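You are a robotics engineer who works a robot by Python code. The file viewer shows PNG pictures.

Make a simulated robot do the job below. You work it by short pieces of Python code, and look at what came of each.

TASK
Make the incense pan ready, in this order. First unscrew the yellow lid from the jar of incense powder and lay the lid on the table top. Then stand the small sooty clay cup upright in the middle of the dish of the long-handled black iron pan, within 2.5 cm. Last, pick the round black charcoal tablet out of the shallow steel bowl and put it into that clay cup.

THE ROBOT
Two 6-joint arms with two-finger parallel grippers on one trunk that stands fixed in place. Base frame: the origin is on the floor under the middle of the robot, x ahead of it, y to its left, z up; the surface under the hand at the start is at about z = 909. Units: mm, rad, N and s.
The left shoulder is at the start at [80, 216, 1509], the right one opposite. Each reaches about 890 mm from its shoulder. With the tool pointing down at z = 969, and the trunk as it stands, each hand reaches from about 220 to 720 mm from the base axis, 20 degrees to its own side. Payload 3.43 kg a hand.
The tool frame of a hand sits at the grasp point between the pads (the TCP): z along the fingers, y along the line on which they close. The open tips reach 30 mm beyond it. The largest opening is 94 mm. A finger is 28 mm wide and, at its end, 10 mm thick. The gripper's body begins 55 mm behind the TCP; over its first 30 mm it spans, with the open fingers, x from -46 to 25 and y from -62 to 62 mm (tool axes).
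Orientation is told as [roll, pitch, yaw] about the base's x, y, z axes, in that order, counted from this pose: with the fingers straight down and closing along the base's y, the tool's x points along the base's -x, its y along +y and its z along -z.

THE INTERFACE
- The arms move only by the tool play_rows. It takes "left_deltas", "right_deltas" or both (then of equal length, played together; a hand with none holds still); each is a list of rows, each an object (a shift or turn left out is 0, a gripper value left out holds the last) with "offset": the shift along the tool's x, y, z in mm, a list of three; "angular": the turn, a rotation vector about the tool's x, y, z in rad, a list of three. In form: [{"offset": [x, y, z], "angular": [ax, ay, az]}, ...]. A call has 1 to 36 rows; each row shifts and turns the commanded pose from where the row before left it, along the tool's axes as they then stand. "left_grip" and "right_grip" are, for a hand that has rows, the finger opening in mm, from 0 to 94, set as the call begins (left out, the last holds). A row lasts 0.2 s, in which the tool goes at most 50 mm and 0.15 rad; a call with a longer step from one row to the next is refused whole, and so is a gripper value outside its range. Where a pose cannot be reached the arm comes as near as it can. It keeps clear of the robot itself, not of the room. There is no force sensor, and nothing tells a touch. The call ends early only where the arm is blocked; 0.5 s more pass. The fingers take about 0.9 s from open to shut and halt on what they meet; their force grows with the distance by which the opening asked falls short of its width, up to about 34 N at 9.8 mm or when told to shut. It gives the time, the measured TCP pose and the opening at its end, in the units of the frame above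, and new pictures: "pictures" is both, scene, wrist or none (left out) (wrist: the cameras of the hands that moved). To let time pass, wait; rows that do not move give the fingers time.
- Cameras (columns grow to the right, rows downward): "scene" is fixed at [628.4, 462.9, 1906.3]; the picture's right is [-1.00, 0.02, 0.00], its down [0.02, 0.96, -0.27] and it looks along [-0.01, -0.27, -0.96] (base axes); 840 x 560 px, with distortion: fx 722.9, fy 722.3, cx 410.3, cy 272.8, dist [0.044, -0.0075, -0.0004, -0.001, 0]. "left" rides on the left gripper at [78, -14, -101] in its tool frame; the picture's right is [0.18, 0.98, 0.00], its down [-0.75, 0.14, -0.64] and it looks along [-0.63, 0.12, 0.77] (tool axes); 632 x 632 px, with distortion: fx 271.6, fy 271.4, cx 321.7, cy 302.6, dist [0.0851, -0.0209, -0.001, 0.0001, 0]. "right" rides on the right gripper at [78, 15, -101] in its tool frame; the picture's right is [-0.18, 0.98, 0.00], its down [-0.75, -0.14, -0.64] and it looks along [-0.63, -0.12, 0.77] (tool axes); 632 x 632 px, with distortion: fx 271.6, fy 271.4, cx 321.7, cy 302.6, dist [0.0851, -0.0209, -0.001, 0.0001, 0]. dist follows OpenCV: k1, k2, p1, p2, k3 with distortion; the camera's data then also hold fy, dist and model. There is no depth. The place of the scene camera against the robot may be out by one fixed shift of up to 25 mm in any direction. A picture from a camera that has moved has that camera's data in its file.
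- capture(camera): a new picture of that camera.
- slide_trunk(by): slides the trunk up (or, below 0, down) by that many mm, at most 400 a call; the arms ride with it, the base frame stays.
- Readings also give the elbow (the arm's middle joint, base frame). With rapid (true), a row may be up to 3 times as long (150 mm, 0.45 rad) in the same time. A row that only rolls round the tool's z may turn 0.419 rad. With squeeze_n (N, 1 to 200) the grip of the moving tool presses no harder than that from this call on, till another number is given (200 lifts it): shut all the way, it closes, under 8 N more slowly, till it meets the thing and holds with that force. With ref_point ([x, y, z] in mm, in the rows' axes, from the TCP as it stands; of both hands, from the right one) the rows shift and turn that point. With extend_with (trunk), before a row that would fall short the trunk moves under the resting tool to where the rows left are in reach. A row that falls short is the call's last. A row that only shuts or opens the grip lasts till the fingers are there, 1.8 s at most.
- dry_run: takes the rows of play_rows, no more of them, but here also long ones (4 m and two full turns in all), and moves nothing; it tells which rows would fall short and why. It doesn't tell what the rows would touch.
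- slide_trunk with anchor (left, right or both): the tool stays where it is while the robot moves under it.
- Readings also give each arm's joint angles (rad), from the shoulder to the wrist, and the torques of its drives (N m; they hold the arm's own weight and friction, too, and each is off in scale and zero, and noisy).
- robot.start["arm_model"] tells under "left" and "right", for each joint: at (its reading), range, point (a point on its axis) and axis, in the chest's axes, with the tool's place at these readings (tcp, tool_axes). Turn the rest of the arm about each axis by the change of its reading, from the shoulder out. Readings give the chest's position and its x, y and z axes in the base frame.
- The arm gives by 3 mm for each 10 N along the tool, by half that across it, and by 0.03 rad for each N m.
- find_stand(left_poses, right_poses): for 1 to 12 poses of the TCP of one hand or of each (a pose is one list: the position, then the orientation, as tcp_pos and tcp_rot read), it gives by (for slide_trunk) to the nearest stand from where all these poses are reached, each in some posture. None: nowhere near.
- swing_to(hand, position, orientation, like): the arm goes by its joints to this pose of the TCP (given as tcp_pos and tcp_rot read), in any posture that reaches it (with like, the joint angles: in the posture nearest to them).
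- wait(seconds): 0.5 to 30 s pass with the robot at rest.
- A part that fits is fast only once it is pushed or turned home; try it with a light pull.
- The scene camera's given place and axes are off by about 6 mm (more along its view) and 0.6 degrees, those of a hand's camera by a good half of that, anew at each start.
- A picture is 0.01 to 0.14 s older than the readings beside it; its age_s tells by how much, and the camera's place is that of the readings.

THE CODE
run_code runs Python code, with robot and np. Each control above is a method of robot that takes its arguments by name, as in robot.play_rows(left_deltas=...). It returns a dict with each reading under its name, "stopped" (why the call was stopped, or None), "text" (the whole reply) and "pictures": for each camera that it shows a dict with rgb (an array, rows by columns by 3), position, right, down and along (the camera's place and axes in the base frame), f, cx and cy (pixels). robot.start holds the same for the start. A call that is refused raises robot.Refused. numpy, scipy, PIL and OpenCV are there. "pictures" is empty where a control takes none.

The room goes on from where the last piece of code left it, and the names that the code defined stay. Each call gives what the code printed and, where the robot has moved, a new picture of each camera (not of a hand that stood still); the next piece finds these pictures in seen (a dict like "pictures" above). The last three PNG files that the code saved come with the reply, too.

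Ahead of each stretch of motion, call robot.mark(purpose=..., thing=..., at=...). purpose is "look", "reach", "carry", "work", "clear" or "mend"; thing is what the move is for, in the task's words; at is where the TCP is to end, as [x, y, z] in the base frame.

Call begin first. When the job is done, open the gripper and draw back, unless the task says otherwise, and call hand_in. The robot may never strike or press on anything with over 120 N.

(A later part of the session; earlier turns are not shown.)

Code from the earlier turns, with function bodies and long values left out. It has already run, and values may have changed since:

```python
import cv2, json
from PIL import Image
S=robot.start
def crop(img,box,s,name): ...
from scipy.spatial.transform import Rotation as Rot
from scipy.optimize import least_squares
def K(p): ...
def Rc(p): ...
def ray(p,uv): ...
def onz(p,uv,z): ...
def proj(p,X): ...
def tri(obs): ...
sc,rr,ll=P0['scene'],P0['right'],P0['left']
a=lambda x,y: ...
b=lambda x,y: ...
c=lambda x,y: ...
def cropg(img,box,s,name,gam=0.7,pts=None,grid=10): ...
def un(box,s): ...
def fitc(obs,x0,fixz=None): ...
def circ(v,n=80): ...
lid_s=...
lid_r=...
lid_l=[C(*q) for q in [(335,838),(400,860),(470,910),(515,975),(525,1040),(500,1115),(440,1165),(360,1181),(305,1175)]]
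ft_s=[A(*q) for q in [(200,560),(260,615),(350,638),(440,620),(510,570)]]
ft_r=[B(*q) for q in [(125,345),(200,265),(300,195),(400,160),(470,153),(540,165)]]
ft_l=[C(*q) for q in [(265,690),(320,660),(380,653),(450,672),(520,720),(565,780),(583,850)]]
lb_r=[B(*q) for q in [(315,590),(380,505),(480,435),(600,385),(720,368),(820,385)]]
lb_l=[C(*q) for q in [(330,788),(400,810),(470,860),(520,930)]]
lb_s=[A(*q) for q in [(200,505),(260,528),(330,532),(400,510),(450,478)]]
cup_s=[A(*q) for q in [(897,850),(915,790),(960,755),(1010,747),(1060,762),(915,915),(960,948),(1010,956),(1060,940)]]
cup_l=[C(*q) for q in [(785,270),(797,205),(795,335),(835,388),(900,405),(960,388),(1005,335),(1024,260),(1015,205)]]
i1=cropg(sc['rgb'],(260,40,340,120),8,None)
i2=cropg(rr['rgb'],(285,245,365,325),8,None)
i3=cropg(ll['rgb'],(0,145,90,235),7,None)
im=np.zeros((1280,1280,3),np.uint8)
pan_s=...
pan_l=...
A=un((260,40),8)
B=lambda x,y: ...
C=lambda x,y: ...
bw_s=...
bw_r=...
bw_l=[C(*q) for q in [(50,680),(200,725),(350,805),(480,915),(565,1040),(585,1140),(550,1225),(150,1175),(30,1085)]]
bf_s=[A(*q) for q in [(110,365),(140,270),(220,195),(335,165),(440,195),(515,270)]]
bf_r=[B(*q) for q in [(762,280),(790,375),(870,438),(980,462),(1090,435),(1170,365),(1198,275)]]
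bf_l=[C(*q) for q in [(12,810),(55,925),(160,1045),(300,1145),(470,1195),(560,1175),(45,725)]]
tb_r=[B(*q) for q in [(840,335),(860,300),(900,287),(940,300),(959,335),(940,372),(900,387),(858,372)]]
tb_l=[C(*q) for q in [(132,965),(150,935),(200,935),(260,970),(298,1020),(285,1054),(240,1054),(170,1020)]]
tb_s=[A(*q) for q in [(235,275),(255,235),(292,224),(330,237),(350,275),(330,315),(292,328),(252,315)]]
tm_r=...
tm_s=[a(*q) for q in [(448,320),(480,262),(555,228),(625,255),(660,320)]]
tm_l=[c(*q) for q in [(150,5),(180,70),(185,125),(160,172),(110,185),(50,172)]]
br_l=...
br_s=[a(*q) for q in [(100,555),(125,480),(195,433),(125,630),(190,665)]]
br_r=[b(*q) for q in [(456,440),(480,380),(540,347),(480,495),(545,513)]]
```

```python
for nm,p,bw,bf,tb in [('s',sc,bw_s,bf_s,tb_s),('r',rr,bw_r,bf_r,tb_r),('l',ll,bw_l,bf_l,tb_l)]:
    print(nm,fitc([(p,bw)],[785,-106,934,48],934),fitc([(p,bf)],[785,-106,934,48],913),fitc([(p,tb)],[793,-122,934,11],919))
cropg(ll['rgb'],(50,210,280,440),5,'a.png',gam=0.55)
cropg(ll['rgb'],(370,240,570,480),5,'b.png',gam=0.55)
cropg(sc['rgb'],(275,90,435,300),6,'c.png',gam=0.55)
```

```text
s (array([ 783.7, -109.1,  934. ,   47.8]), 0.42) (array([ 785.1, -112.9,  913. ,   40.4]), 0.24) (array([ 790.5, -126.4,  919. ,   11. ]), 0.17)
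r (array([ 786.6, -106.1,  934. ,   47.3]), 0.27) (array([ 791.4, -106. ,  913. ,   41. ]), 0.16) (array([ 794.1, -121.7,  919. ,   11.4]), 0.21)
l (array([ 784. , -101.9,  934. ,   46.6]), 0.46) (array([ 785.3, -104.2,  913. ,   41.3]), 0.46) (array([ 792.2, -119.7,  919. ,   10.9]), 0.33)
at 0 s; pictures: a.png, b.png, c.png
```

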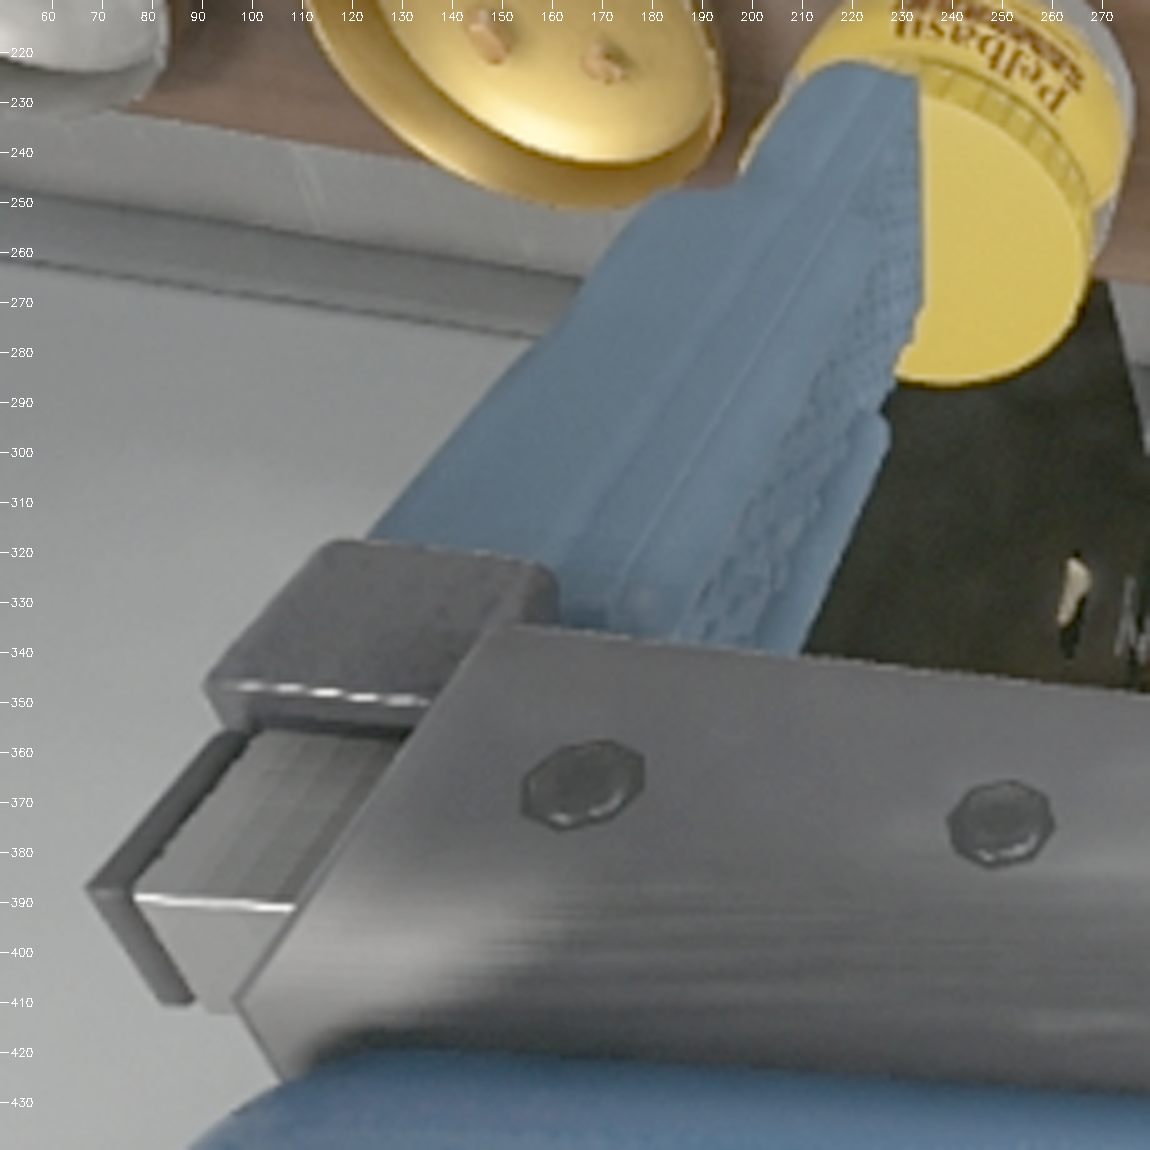

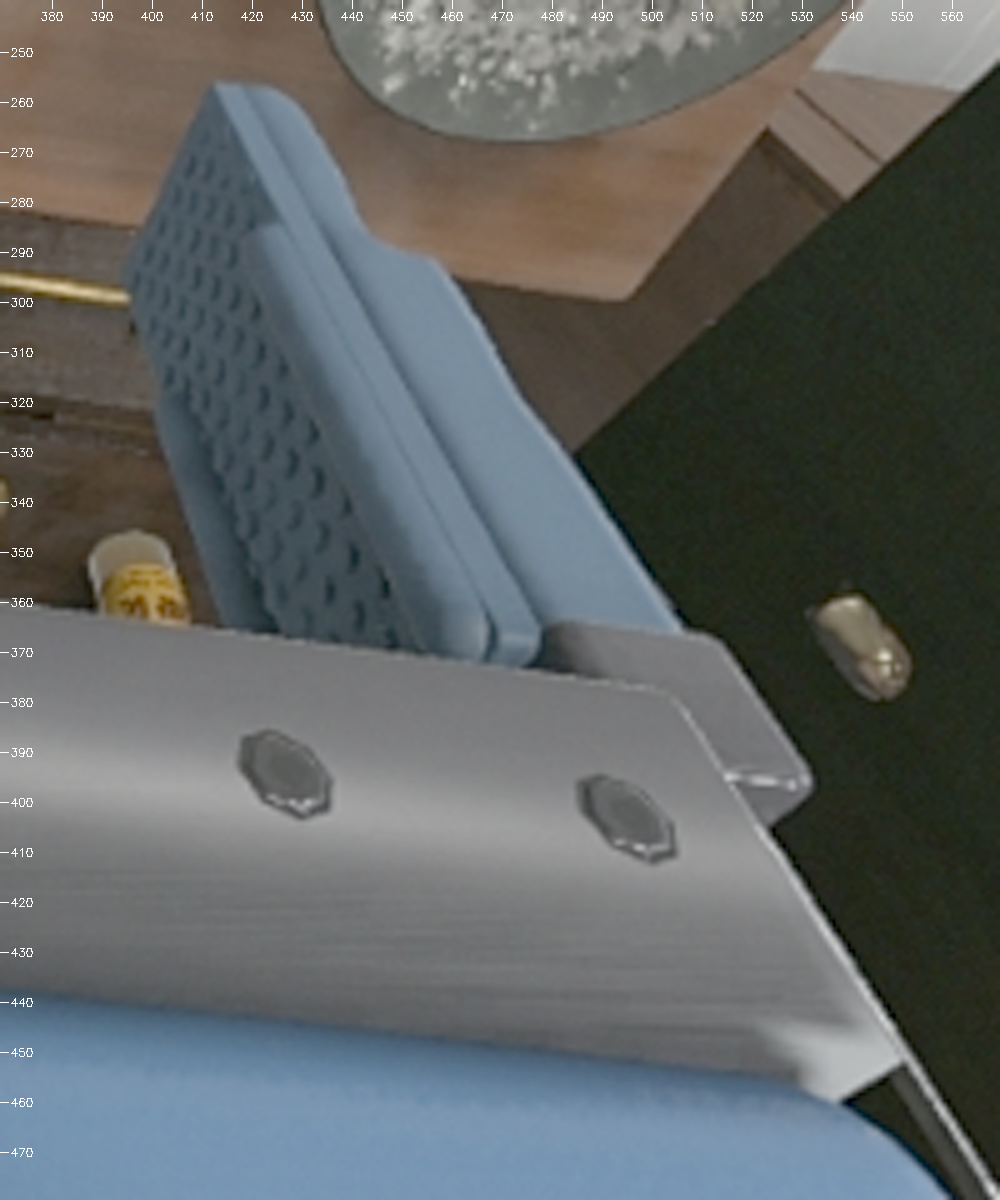

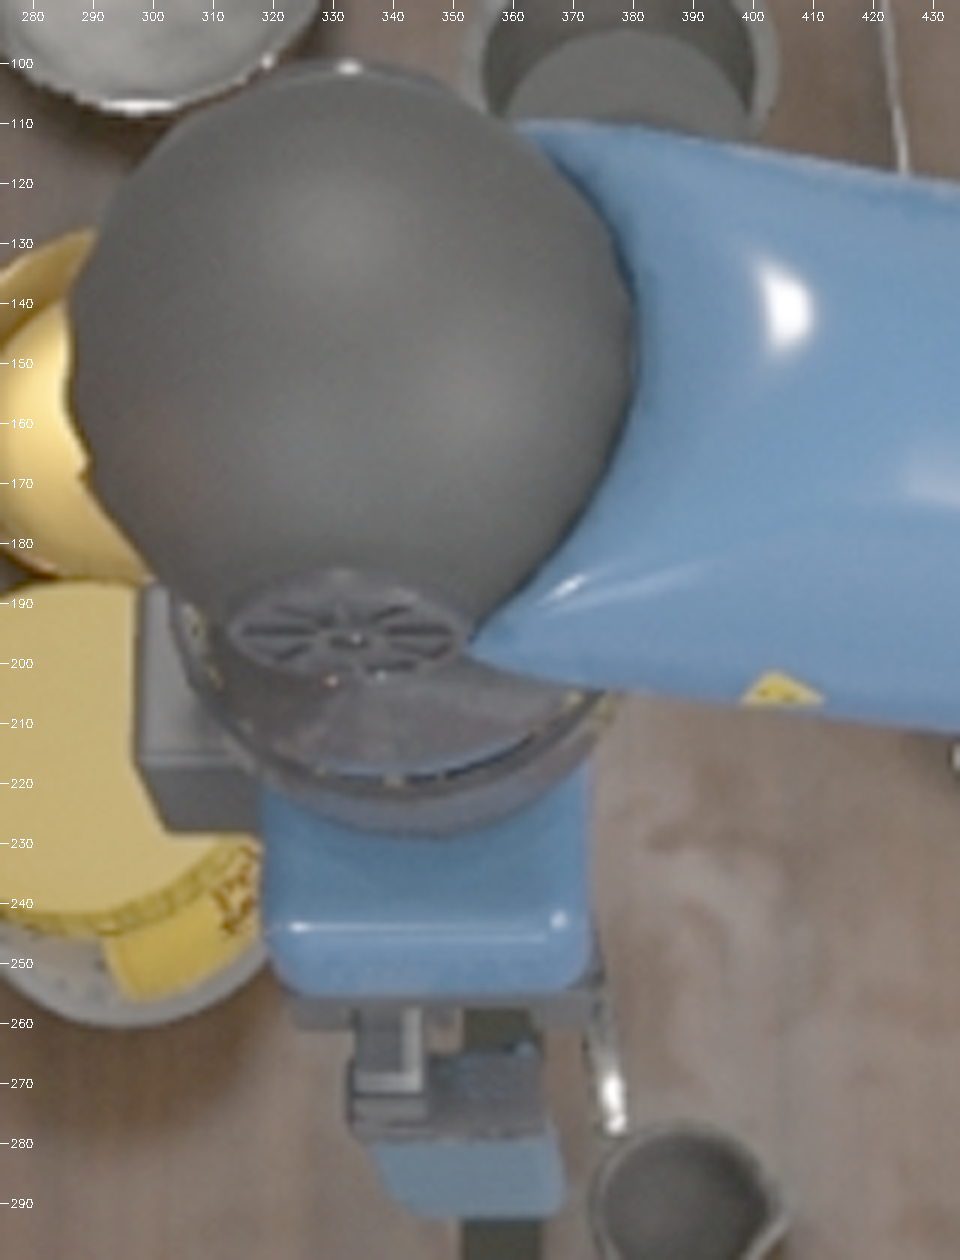

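```python
R0=np.diag([-1.,1,-1])
def Rrpy(rpy): return Rot.from_euler('xyz',rpy).as_matrix()@R0
def rpyR(R): return Rot.from_matrix(R@R0.T).as_euler('xyz')
pL=np.array(S['left_tcp_pos']);RL=Rrpy(S['left_tcp_rot'])
def tool_on(p,uv,ax,val,pT=pL,RT=RL):
    o,d=ray(p,uv);o=RT.T@(o-pT);d=RT.T@d
    return (o+d*(val-o[ax])/d[ax]).round(1)
A=un((50,210),5);B=un((370,240),5);C=un((275,90),6)
print('tips inner', tool_on(ll,B(218,83),1,47),tool_on(ll,B(124,272),1,47),tool_on(ll,A(918,78),1,-47),tool_on(ll,A(924,300),1,-47))
for q in [(280,90),(305,115),(365,235),(440,262),(520,400),(680,625),(722,640),(815,785)]: print(q,tool_on(ll,B(*q),0,13),tool_on(ll,B(*q),0,15))
print('rail',[tool_on(ll,uv,0,25) for uv in [A(505,625),A(237,1000),B(672,695),B(905,1060)]])
print('rail z',[tool_on(ll,uv,2,-55) for uv in [A(505,625),B(672,695)]])
print('scene blue',[tool_on(sc,C(*q),0,x) for q,x in [((262,930),-25),((595,925),25),((285,1028),-22),((605,1025),22)]])
print('box',[tool_on(sc,C(*q),0,-46) for q in [(137,590),(135,762),(170,833)]])
print('tip',[tool_on(sc,C(*q),2,30) for q in [(420,1218),(560,1218)]])
print('wrist r', (637-68)/6/2/722.9*((np.array([683,215.5,1376])-sc['position'])@sc['along']))
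# arm model
SH={'left':np.array([79.7,215.6]),'right':np.array([79.7,-215.7])}
AM=S['arm_model']
def fk(h,q,zc=1509.1,allpts=False):
    m=AM[h];T=np.eye(4);pts=[]
    for i in range(7):
        ax=np.array(m['axis'][i],float);pt=np.array(m['point'][i])
        pts.append(T[:3,:3]@pt+T[:3,3])
        if np.linalg.norm(ax)<.5: continue
        Ri=Rot.from_rotvec(ax/np.linalg.norm(ax)*(q[i]-m['at'][i])).as_matrix()
        Ti=np.eye(4);Ti[:3,:3]=Ri;Ti[:3,3]=pt-Ri@pt;T=T@Ti
    off=np.array([0.2,0,zc])
    p=T[:3,:3]@np.array(m['tcp'])+T[:3,3]+off;R=T[:3,:3]@np.array(m['tool_axes']).T
    return (p,R,np.array(pts)+off) if allpts else (p,R)
print(fk('left',S['left_joint angles']),fk('right',S['right_joint angles']))
def ik(h,p,R,zc,q0):
    idx=[0,1,3,4,5,6];rg=np.array(AM[h]['range'])[idx]
    def full(x): q=np.zeros(7);q[idx]=x;return q
    def res(x):
        pp,RR=fk(h,full(x),zc);return np.r_[(pp-p)/200,Rot.from_matrix(RR@R.T).as_rotvec()]
    x0=np.clip(np.array(q0,float)[idx],rg[:,0]+1e-3,rg[:,1]-1e-3)
    r=least_squares(res,x0,bounds=(rg[:,0],rg[:,1]))
    return full(r.x),float(np.linalg.norm(r.fun)*200)
def Rside(head,th,camup=True):
    head,th=np.radians([head,th]);z=np.array([np.cos(head)*np.cos(th),np.sin(head)*np.cos(th),-np.sin(th)])
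    x=np.array([np.cos(head)*np.sin(th),np.sin(head)*np.sin(th),np.cos(th)])*(1 if camup else -1)
    return np.c_[x,np.cross(z,x),z]
def Rdown(yaw): return Rrpy([0,0,np.radians(yaw)])
def allik(h,p,R,zc):
    sols=[]
    for j5 in (-2.5,-1.2,0,1.2,2.5):
        for j6 in (-1,1):
            for j7 in (-2,2):
                q,e=ik(h,p,R,zc,[0,.3,0,.8,j5,j6,j7])
                if e<.5 and not any(np.abs(q-s).max()<.05 for s in sols): sols.append(q)
    return sols
J=np.array([785.5,130,957])
for h in ('right','left'):
  for head in (10,22):
    R=Rside(head,16);p=J-16*R[:,2]
    for zc in (1400,1330,1250):
        print(h,head,zc,[(q.round(2).tolist(),fk(h,q,zc,True)[2][3].round().tolist()) for q in allik(h,p,R,zc)])
```

```text
tips inner [15.5 47.  26.7] [-11.1  47.   28. ] [ 12.1 -47.   33.6] [-14.9 -47.   33.3]
(280, 90) [13.  56.7 32.4] [15.  54.6 28.4]
(305, 115) [13.  58.  27.6] [15.  55.9 23.8]
(365, 235) [13.  57.   5.8] [15.  54.8  2.6]
(440, 262) [13.  63.3  3.1] [15. 61.  0.]
(520, 400) [ 13.   62.6 -15.7] [ 15.   60.3 -18.3]
(680, 625) [ 13.   63.8 -38.2] [ 15.   61.5 -40. ]
(722, 640) [ 13.   66.4 -39. ] [ 15.   63.9 -40.8]
(815, 785) [ 13.   65.9 -50. ] [ 15.   63.5 -51.5]
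rail [array([ 25. , -44.3, -54. ]), array([ 25. , -44.6, -72.4]), array([ 25. ,  46.4, -54.3]), array([ 25. ,  46.6, -72.5])]
rail z [array([ 26.2, -43.7, -55. ]), array([ 25.8,  45.5, -55. ])]
scene blue [array([ -25. ,   45.8, -105.5]), array([ 25. ,  41.9, -92.6]), array([ -22. ,   59.8, -100. ]), array([22. , 29.3,  5.2])]
box [array([-46. , -12.4, -99.6]), array([-46. ,  15.6, -98.1]), array([-46. ,  14.4, -60.6])]
tip [array([-13. ,  57.9,  30. ]), array([12.4, 58.4, 30. ])]
wrist r 37.82091864250472
(array([ 681.72422241,  215.56425305, 1171.34679576]), array([[-9.99999977e-01,  1.60422343e-04, -5.20008888e-04],
       [ 1.60417220e-04,  1.00000008e+00,  1.25180896e-04],
       [ 5.19948998e-04,  1.25217495e-04, -9.99999922e-01]])) (array([ 631.8253493 ,  -84.09840637, 1148.30184327]), array([[-1.00000011e+00,  3.98245494e-05,  3.35899284e-04],
       [ 3.97810522e-05,  1.00000014e+00,  4.92559283e-05],
       [-3.35997359e-04,  4.91193120e-05, -1.00000001e+00]]))
right 10 1400 []
right 10 1330 [([-0.56, 0.75, 0.0, 0.72, -1.11, -0.41, -1.96], [312.0, -71.0, 1089.0]), ([-0.56, 0.75, 0.0, 0.72, 2.03, 0.41, 1.19], [312.0, -72.0, 1089.0])]
right 10 1250 [([-0.56, 0.71, 0.0, 1.03, -0.7, -0.59, -2.42], [305.0, -75.0, 1001.0]), ([-0.56, 0.71, 0.0, 1.03, 2.44, 0.59, 0.73], [305.0, -75.0, 1001.0])]
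right 22 1400 []
right 22 1330 [([-0.48, 0.69, 0.0, 0.82, -0.41, -0.24, -2.71], [310.0, -95.0, 1075.0]), ([-0.48, 0.69, 0.0, 0.82, 2.73, 0.24, 0.43], [310.0, -95.0, 1075.0])]
right 22 1250 [([-0.48, 0.68, 0.0, 1.1, -0.2, -0.49, -2.94], [306.0, -97.0, 991.0])]
left 10 1400 [([-0.24, 0.48, 0.0, 0.95, -1.19, -0.43, -1.87], [276.0, 167.0, 1097.0]), ([-0.24, 0.48, 0.0, 0.95, 1.95, 0.43, 1.27], [276.0, 167.0, 1097.0])]
left 10 1330 [([-0.24, 0.45, 0.0, 1.23, -0.81, -0.57, -2.29], [266.0, 170.0, 1021.0]), ([-0.24, 0.45, 0.0, 1.23, 2.33, 0.57, 0.85], [266.0, 170.0, 1020.0])]
left 10 1250 [([-0.24, 0.48, 0.0, 1.44, -0.61, -0.75, -2.55], [274.0, 168.0, 946.0]), ([-0.24, 0.48, 0.0, 1.44, 2.53, 0.75, 0.6], [274.0, 168.0, 946.0])]
left 22 1400 [([-0.31, 0.59, 0.0, 0.78, -1.38, -0.68, -1.59], [300.0, 144.0, 1119.0]), ([-0.31, 0.59, 0.0, 0.78, 1.76, 0.68, 1.55], [300.0, 144.0, 1119.0])]
left 22 1330 [([-0.31, 0.53, 0.0, 1.1, -1.1, -0.77, -1.96], [285.0, 149.0, 1037.0]), ([-0.31, 0.53, 0.0, 1.1, 2.05, 0.77, 1.18], [285.0, 149.0, 1037.0])]
left 22 1250 [([-0.31, 0.55, 0.0, 1.32, -0.91, -0.9, -2.24], [290.0, 148.0, 960.0]), ([-0.31, 0.55, 0.0, 1.32, 2.23, 0.9, 0.9], [289.0, 147.0, 960.0])]
at 0 s; pictures: none, as the robot has not moved
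```

```python
from scipy.spatial.transform import Slerp
def rows_from(p0,R0_,poses):
    rows=[];p,R=np.array(p0,float),R0_
    for pn,Rn in poses:
        rows.append({'offset':(R.T@(pn-p)).round(3).tolist(),'angular':Rot.from_matrix(R.T@Rn).as_rotvec().round(5).tolist()});p,R=np.array(pn,float),Rn
    return rows
def pose(r,h): return np.array(r[h+'_tcp_pos'],float),Rrpy(r[h+'_tcp_rot'])
def track(h,poses,zc,q0,show=True):
    q=np.array(q0,float);Q=[]
    for p,R in poses:
        q,e=ik(h,p,R,zc,q);Q.append(q)
        if show: print(h,np.round(p),q.round(2),round(e,1),'elb',fk(h,q,zc,True)[2][3].round())
    return Q
ZC=1315;DZ=1509.1-ZC
TH=16;HD=20;JH=955;D=16
J=np.array([785.5,130,JH]);Rg=Rside(HD,TH);pg=J-D*Rg[:,2]
ppre=pg-75*Rg[:,2]+[0,0,35]
Jw=np.array([716,112,JH+22]);Rw=Rside(13,TH);pw=Jw-D*Rw[:,2]
Qr=track('right',[(ppre,Rg),(pg-75*Rg[:,2],Rg),(pg,Rg),(pg+[0,0,22],Rg),(pw,Rw)],ZC,[-.48,.69,0,.82,-.41,-.3,-2.7])
lidtop=998+22;pt=np.array([716,112,lidtop-12+30.])
Ql=track('left',[(np.array([730,215,1095.]),Rdown(-165)),(pt+[0,0,35],Rdown(-176))]+[(pt,Rdown(y)) for y in (-176,-90,0,80,158)]+[(pt+[0,0,35],Rdown(158))],ZC,[0,.3,0,.6,0,-1.9,-2.8])
up=np.array([0,0,DZ])
def jpath(h,qa,qb,n,zc): return [fk(h,qa+(qb-qa)*t,zc) for t in np.linspace(0,1,n+1)[1:]]
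qr0=np.array(S['right_joint angles']);ql0=np.array(S['left_joint angles'])
Pr=jpath('right',qr0,Qr[0],4,1509.1);Pl=jpath('left',ql0,Ql[0],4,1509.1)
print([p.round() for p,_ in Pr],[p.round() for p,_ in Pl])
Pr+=[(pg+up,Rg),(pw+up,Rw)];Pl+=[Pl[-1]]*2
for x in [(pt+[0,0,35]+up,Rdown(-176))]+[(pt+up,Rdown(y)) for y in (-176,-135,-90,-45,0,45,90,125,158)]:
    Pl.append(x);Pr.append(Pr[-1])
r=robot.dry_run(left_deltas=rows_from(*pose(S,'left'),Pl),right_deltas=rows_from(*pose(S,'right'),Pr))
print(r['text'])
```

```text
right [ 703.  100. 1015.] [-0.52  0.45  0.    1.45 -0.28 -0.63 -2.87] 0.0 elb [ 246. -121. 1005.]
right [703. 100. 980.] [-0.52  0.43  0.    1.36 -0.32 -0.53 -2.82] 0.0 elb [ 242. -124. 1002.]
right [771. 125. 959.] [-0.5   0.69  0.    0.87 -0.49 -0.3  -2.63] 0.0 elb [ 307.  -93. 1058.]
right [771. 125. 981.] [-0.5   0.68  0.    0.95 -0.4  -0.37 -2.73] 0.0 elb [ 305.  -94. 1056.]
right [701. 109. 981.] [-0.58  0.46  0.    1.32 -0.62 -0.6  -2.51] 0.0 elb [ 243. -110. 1007.]
left [ 730.  215. 1095.] [-0.    1.15  0.    0.85  0.   -2.   -2.88] 0.0 elb [ 426.  215. 1202.]
left [ 716.  112. 1073.] [-0.16  1.1   0.    0.89  0.   -1.99 -2.91] 0.0 elb [ 415.  161. 1183.]
left [ 716.  112. 1038.] [-0.16  1.06  0.    0.86  0.   -1.92 -2.91] 0.0 elb [ 409.  162. 1169.]
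left [ 716.  112. 1038.] [-0.16  1.06  0.    0.86  0.   -1.92 -1.41] 0.0 elb [ 409.  162. 1169.]
left [ 716.  112. 1038.] [-0.16  1.06  0.    0.86  0.   -1.92  0.16] 0.0 elb [ 409.  162. 1169.]
left [ 716.  112. 1038.] [-0.16  1.06  0.    0.86  0.   -1.92  1.56] 0.0 elb [ 409.  162. 1169.]
left [ 716.  112. 1038.] [-0.16  1.06  0.    0.86  0.   -1.92  2.92] 0.0 elb [ 409.  162. 1169.]
left [ 716.  112. 1073.] [-0.16  1.1   0.    0.89  0.   -1.99  2.92] 0.0 elb [ 415.  161. 1183.]
[array([ 673.,  -44., 1136.]), array([ 703.,    0., 1144.]), array([ 715.,   49., 1170.]), array([ 703.,  100., 1209.])] [array([ 697.,  215., 1199.]), array([ 710.,  215., 1228.]), array([ 721.,  215., 1258.]), array([ 730.,  215., 1289.])]
every row is in reach
at 0 s; pictures: scene
```

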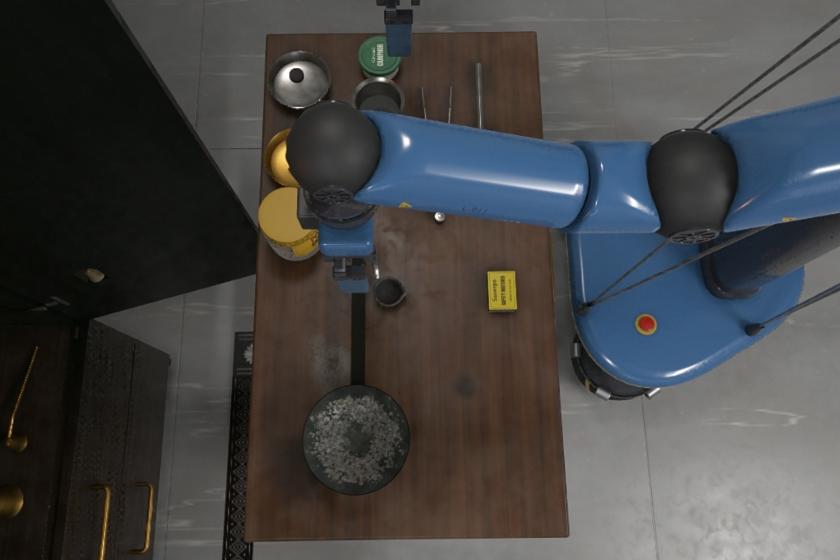

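```python
def ease(n,ramp=2.5):
    t=(np.arange(n)+.5);v=np.minimum(1,np.minimum(t,n-t)/ramp);v=np.sin(v*np.pi/2);s=np.cumsum(v);return s/s[-1]
def timed(fs,vmax=30,wmax=0.14,nmin=2,ramp=2.5):
    # fs: {hand: f(s)->(p,R)}
    for n in range(nmin,200):
        ss=np.r_[0,ease(n,ramp)];out={};ok=True
        for h,f in fs.items():
            P=[f(s) for s in ss];rows=rows_from(*P[0],P[1:])
            if max(np.linalg.norm(r['offset']) for r in rows)>vmax or max(np.linalg.norm(r['angular']) for r in rows)>wmax: ok=False;break
            out[h]=P[1:]
        if ok: return out
CMD={h:pose(S,h) for h in ('left','right')}
LAST=S
def show(r):
    print('t',r['t'],'stopped',r['stopped'],'chest',r['chest position'])
    for h in ('left','right'):
        p,R=pose(r,h);print(h,p,np.degrees(r[h+'_tcp_rot']).round(1),'open',r[h+'_opening'],'err',(p-CMD[h][0]).round(1),np.degrees(Rot.from_matrix(R@CMD[h][1].T).as_rotvec()).round(1),'\n   q',r[h+'_joint angles'],'tau',r[h+'_joint torques'])
def play(P,dry=False,quiet=False,**kw):
    global LAST
    args={h+'_deltas':rows_from(*CMD[h],P[h]) for h in P}
    if dry:
        r=robot.dry_run(**args);print(r['text']);return r
    r=robot.play_rows(**args,**kw);LAST=r
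    for h in P: CMD[h]=P[h][-1]
    if r['stopped']:
        print(r['text'])
        for h in P: CMD[h]=pose(r,h)
    if not quiet: show(r)
    return r
def lin(a,b):
    rv=Rot.from_matrix(a[1].T@b[1]).as_rotvec()
    return lambda s:(a[0]+(b[0]-a[0])*s,a[1]@Rot.from_rotvec(rv*s).as_matrix())
def jfun(h,qa,qb,zc,a,b):
    fa=fk(h,qa,zc);fb=fk(h,qb,zc)
    ea=Rot.from_matrix(a[1]@fa[1].T).as_rotvec();eb=Rot.from_matrix(b[1]@fb[1].T).as_rotvec()
    def f(s):
        p,R=fk(h,qa+(qb-qa)*s,zc)
        U,_,Vt=np.linalg.svd(Rot.from_rotvec(ea*(1-s)+eb*s).as_matrix()@R)
        return p+(a[0]-fa[0])*(1-s)+(b[0]-fb[0])*s,U@Vt
    return f
hl=(np.array([738,225,1092.])+up,Rdown(-165));hr=(ppre+up,Rg)
qlb,e=ik('left',*hl,1509.1,Ql[0]);print(qlb,e)
P=timed({'left':jfun('left',ql0,qlb,1509.1,CMD['left'],hl),'right':jfun('right',qr0,Qr[0],1509.1,CMD['right'],hr)},wmax=0.148)
print(len(P['left']))
r=play(P,dry=True)
if 'every row' in r['text']:
    robot.mark(purpose='reach',thing='jar of incense powder',at=ppre.tolist())
    r=play(P)
```

```text
[ 1.44810765e-02  1.18592542e+00  0.00000000e+00  7.64307978e-01
  1.29975060e-04 -1.95071333e+00 -2.89406585e+00] 1.6483849021253975e-12
27
every row is in reach
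t 5.8 stopped None chest [0.0, 0.2, 1509.1]
left [ 738.6  224.7 1286.1] [-1.000e-01 -2.000e-01 -1.652e+02] open 94.0 err [ 0.6 -0.3  0. ] [ 0.1  0.2 -0.2] 
   q [0.014, 1.183, 0.0, 0.773, -0.002, -1.96, -2.897] tau [-0.67, 25.94, 0.52, 5.93, 0.13, 0.15, 0.05]
right [ 702.6  100.4 1208.9] [  -0.3   74.  -160.1] open 94.0 err [-0.7  0.3 -0.3] [0.1 0.1 0.1] 
   q [-0.513, 0.449, 0.0, 1.456, -0.262, -0.632, -2.883] tau [-0.3, 13.36, 0.25, 8.89, 0.03, 1.49, -0.15]
at 6 s; pictures: scene, right, left
```

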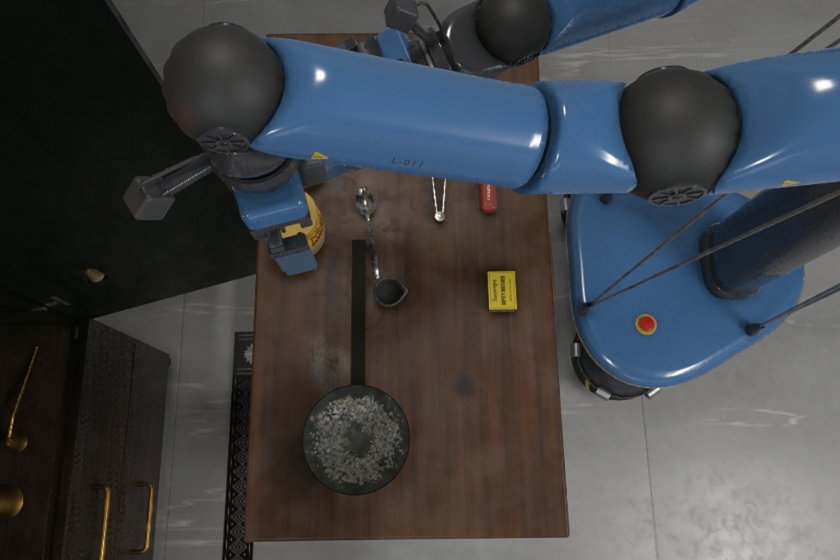

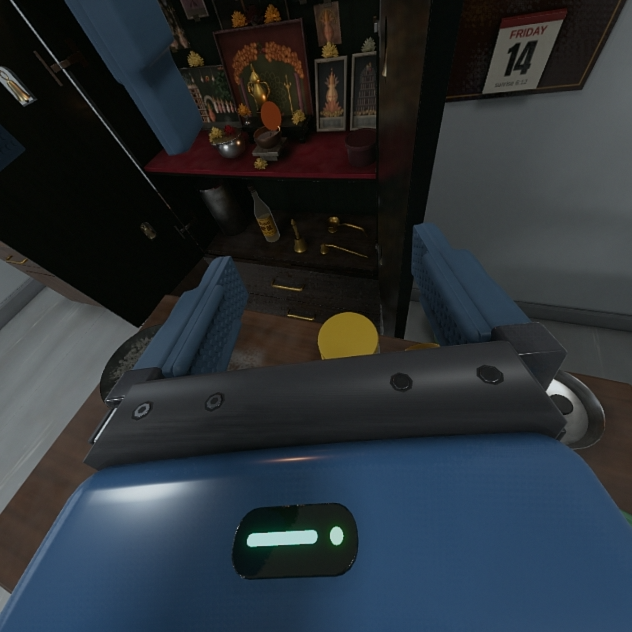

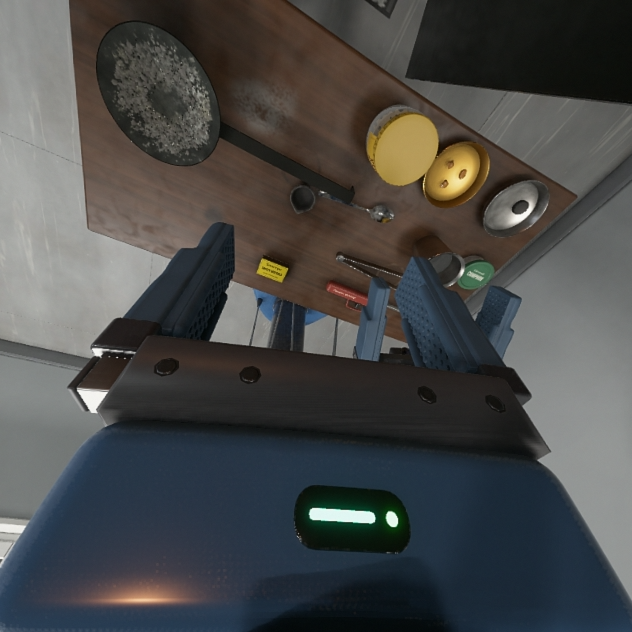

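```python
P1=dict(seen)
s1,l1,r1=P1['scene'],P1['left'],P1['right']
o1,d1=ray(s1,(75,0));o2,d2=ray(s1,(258,240));n=np.cross(d1,d2)
o,d=ray(l1,(407,78));t=((o1-o)@n)/(d@n);print('door corner',o+t*d, n/np.linalg.norm(n))
o,d=ray(r1,(432,175));t=((o1-o)@n)/(d@n);print('door edge',o+t*d)
cropg(l1['rgb'],(280,90,450,240),7,'a.png')
cropg(s1['rgb'],(290,170,430,320),7,'b.png')
cropg(s1['rgb'],(110,130,330,290),5,'c.png',gam=.5)
```

```text
door corner [851.36219611 115.65819554 745.50692062] [ 0.80279145  0.59577577 -0.02402333]
door edge [ 903.87188359   60.66344241 1136.3681358 ]
at 6 s; pictures: a.png, b.png, c.png
```

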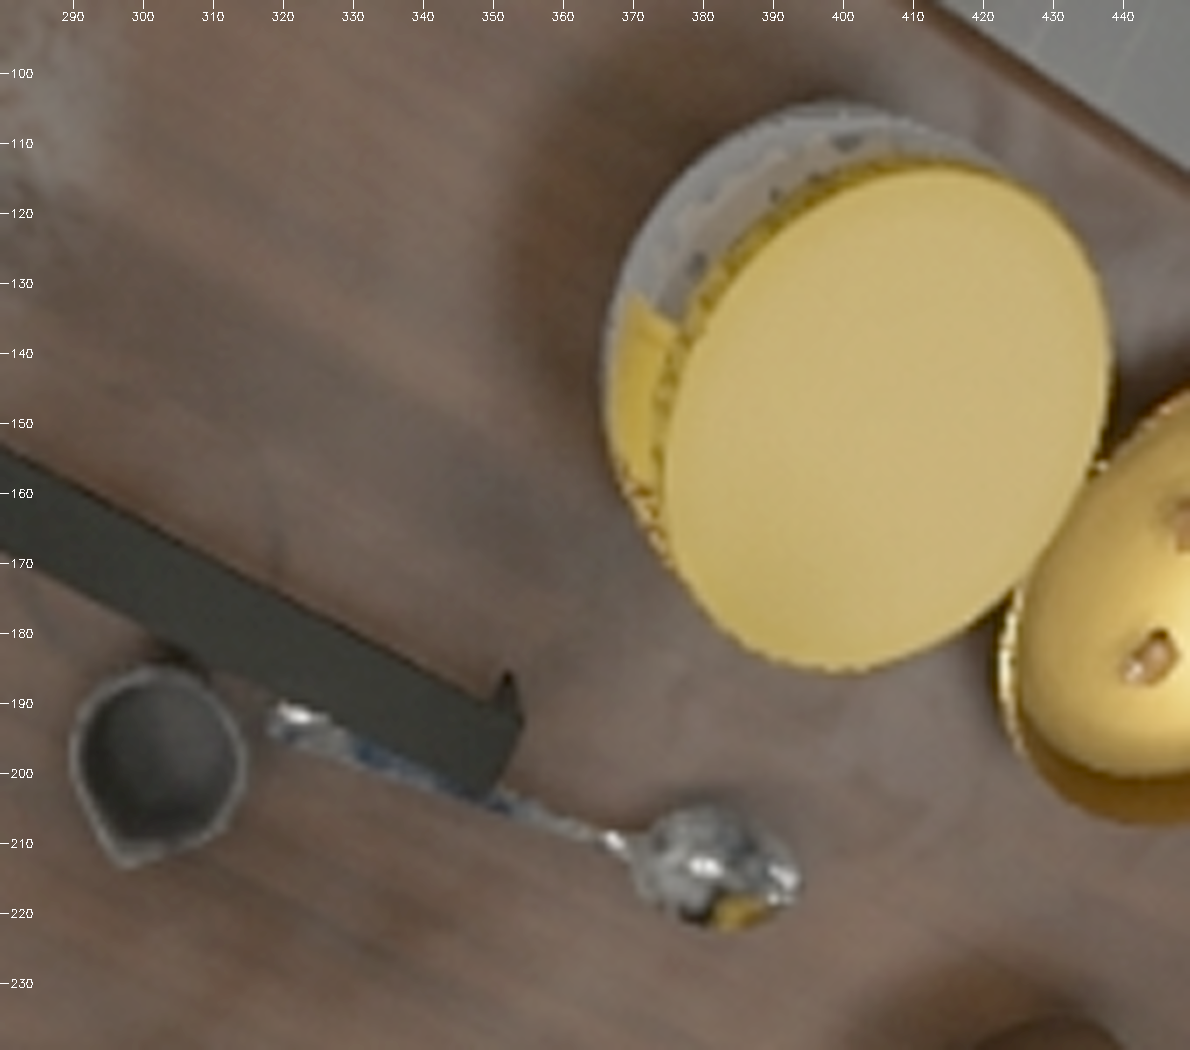

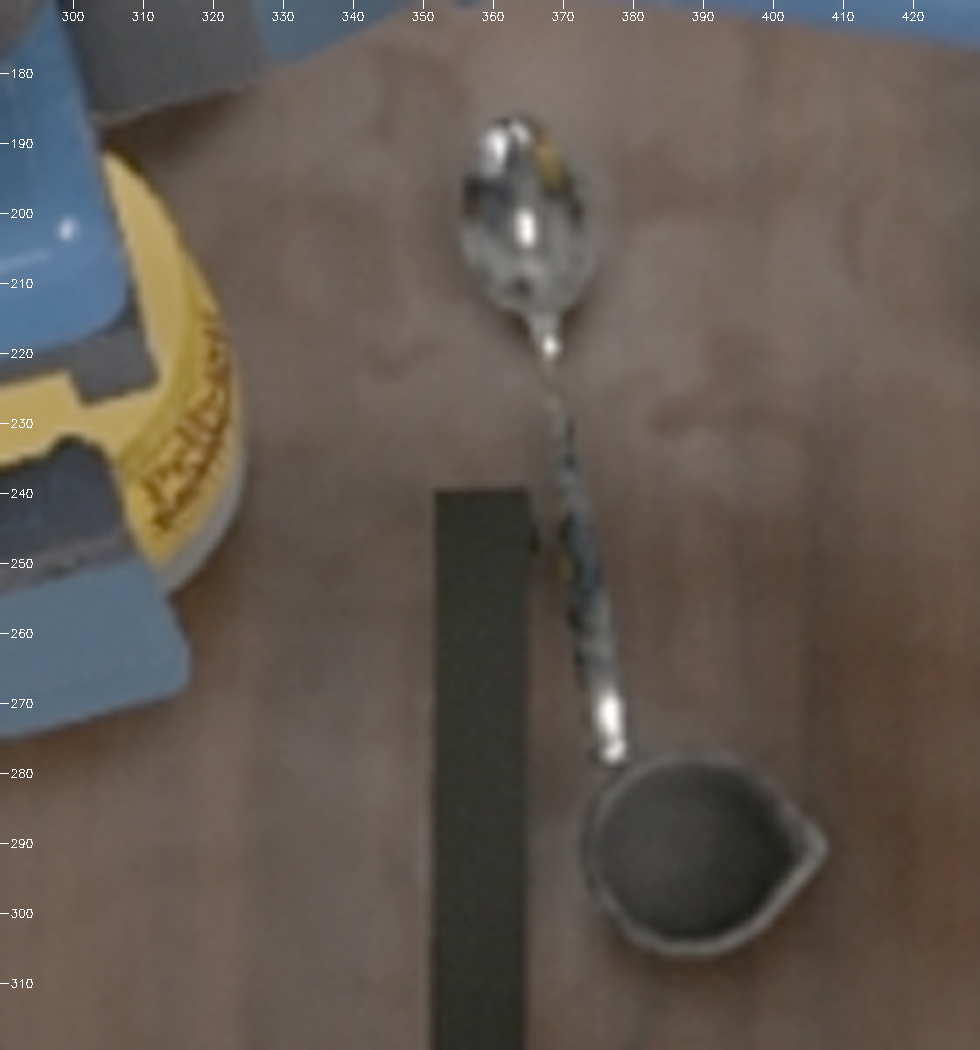

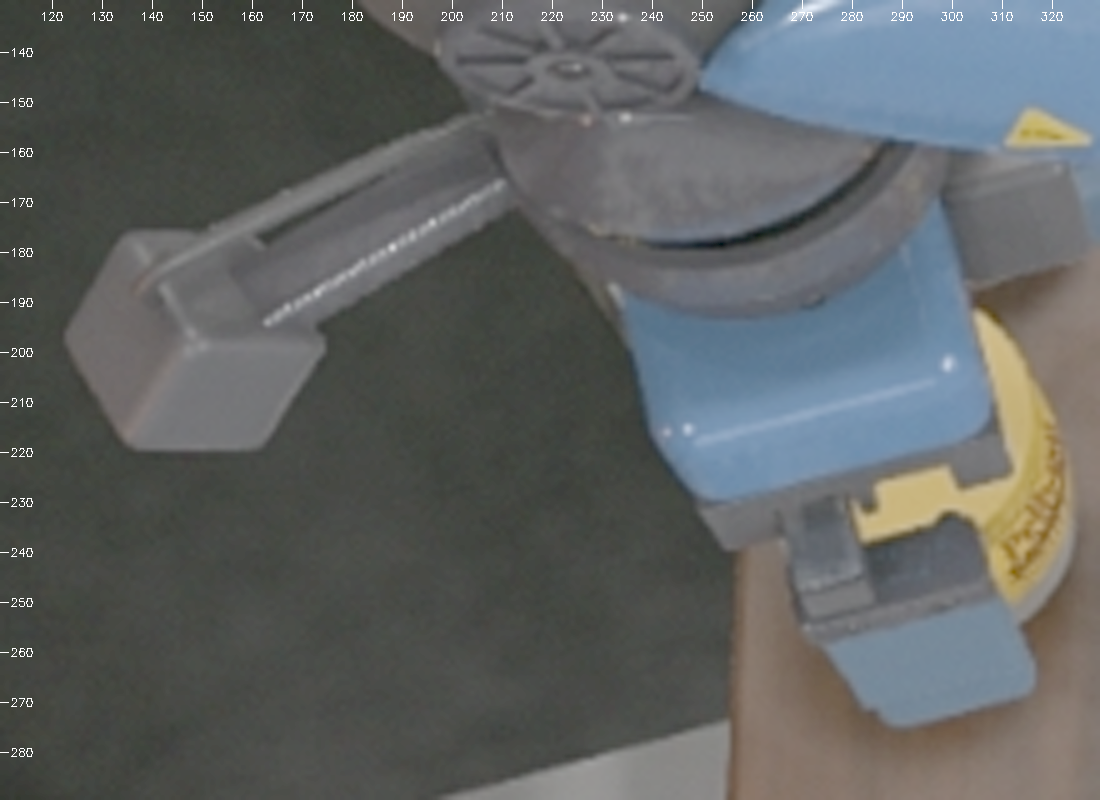

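```python
A=un((280,90),7);B=un((290,170),7);C=un((180,90),6)
print(tri([(l1,A(524,722)),(s1,B(434,491)),(ll,C(483,514)),(rr,b(975,198))]))
print(tri([(l1,A(490,802)),(s1,B(528,488)),(ll,C(488,402)),(rr,b(995,141))]))
lid_l1=[A(*q) for q in [(665,470),(690,350),(760,245),(850,180),(940,167),(1030,195),(1095,270),(1113,370),(1085,490),(1010,595),(920,655),(830,672),(740,640),(680,560)]]
print(fitc([(sc,lid_s),(rr,lid_r),(ll,lid_l),(l1,lid_l1)],[784,130,998,38]),fitc([(l1,lid_l1)],[784,130,998,38],998))
robot.mark(purpose='reach',thing='jar of incense powder',at=ppre.tolist())
r=robot.slide_trunk(by=-DZ);LAST=r
dz=r['chest position'][2]-1509.1
for h in CMD: CMD[h]=(CMD[h][0]+[0,0,dz],CMD[h][1])
show(r)
```

```text
(array([701.9, 150.9, 950.2]), [4.6, 1.7, 1.1, 3.6])
(array([683.5, 150.5, 950.4]), [4.2, 1.5, 2.0, 3.4])
(array([ 782.2,  129.6, 1000.7,   38.9]), 2.62) (array([778.1, 130.4, 998. ,  38.7]), 0.36)
t 8.7 stopped None chest [-0.4, -0.3, 1314.4]
left [ 736.3  225.4 1091.3] [-1.000e-01 -1.000e-01 -1.651e+02] open 94.0 err [-1.7  0.4 -0.1] [ 0.   0.1 -0.1] 
   q [0.016, 1.18, 0.0, 0.78, -0.002, -1.963, -2.896] tau [-1.05, 25.06, 0.51, 6.23, 0.21, 0.08, -0.08]
right [ 703.2   99.1 1016.5] [  -0.7   73.9 -160.5] open 94.0 err [-0.1 -1.   2. ] [0.1 0.2 0.1] 
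   q [-0.513, 0.449, 0.0, 1.454, -0.264, -0.632, -2.88] tau [-1.3, 13.99, 0.31, 8.85, -0.04, 1.74, -0.11]
at 9 s; pictures: scene, right, left
```

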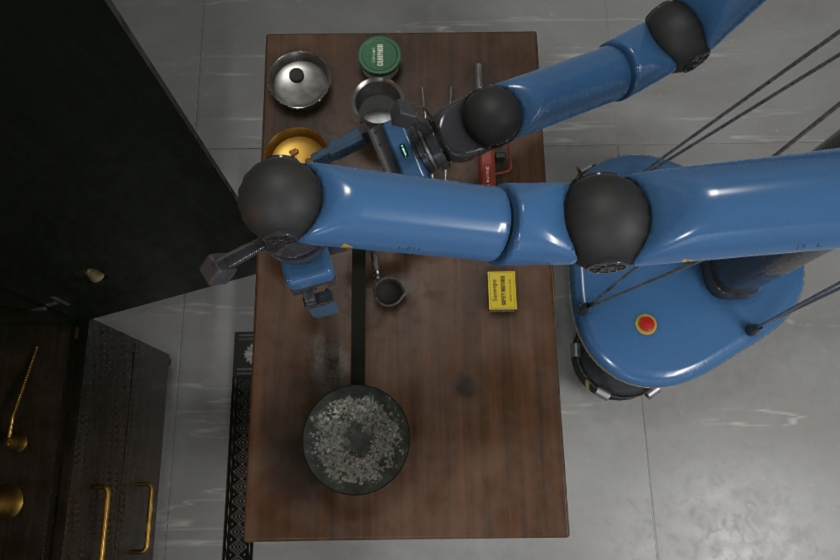

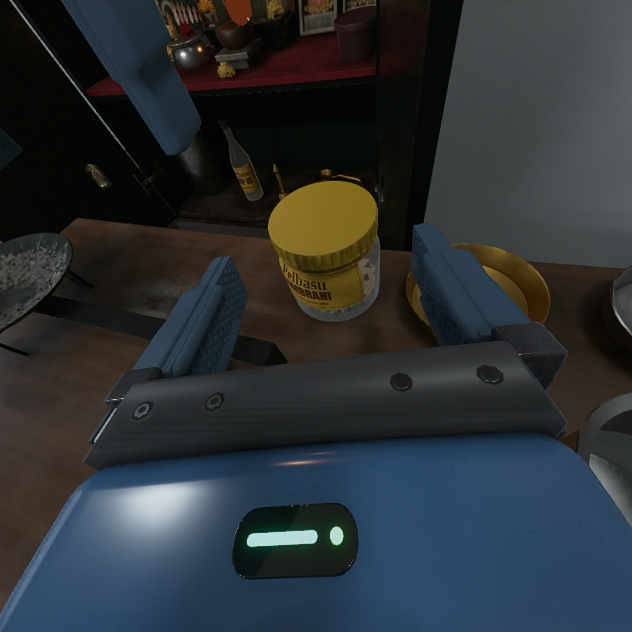

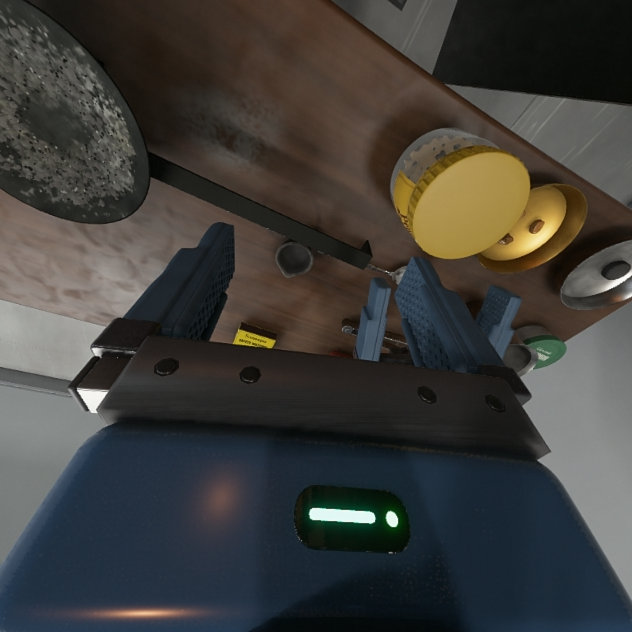

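```python
P2=dict(seen);s2,l2,r2=P2['scene'],P2['left'],P2['right']
cropg(r2['rgb'],(195,165,445,385),5,'a.png',gam=.55)
cropg(l2['rgb'],(265,115,545,335),5,'b.png',gam=.55)
cropg(l1['rgb'],(410,130,590,300),6,'c.png',gam=.6)
```

```text
at 9 s; pictures: a.png, b.png, c.png
```

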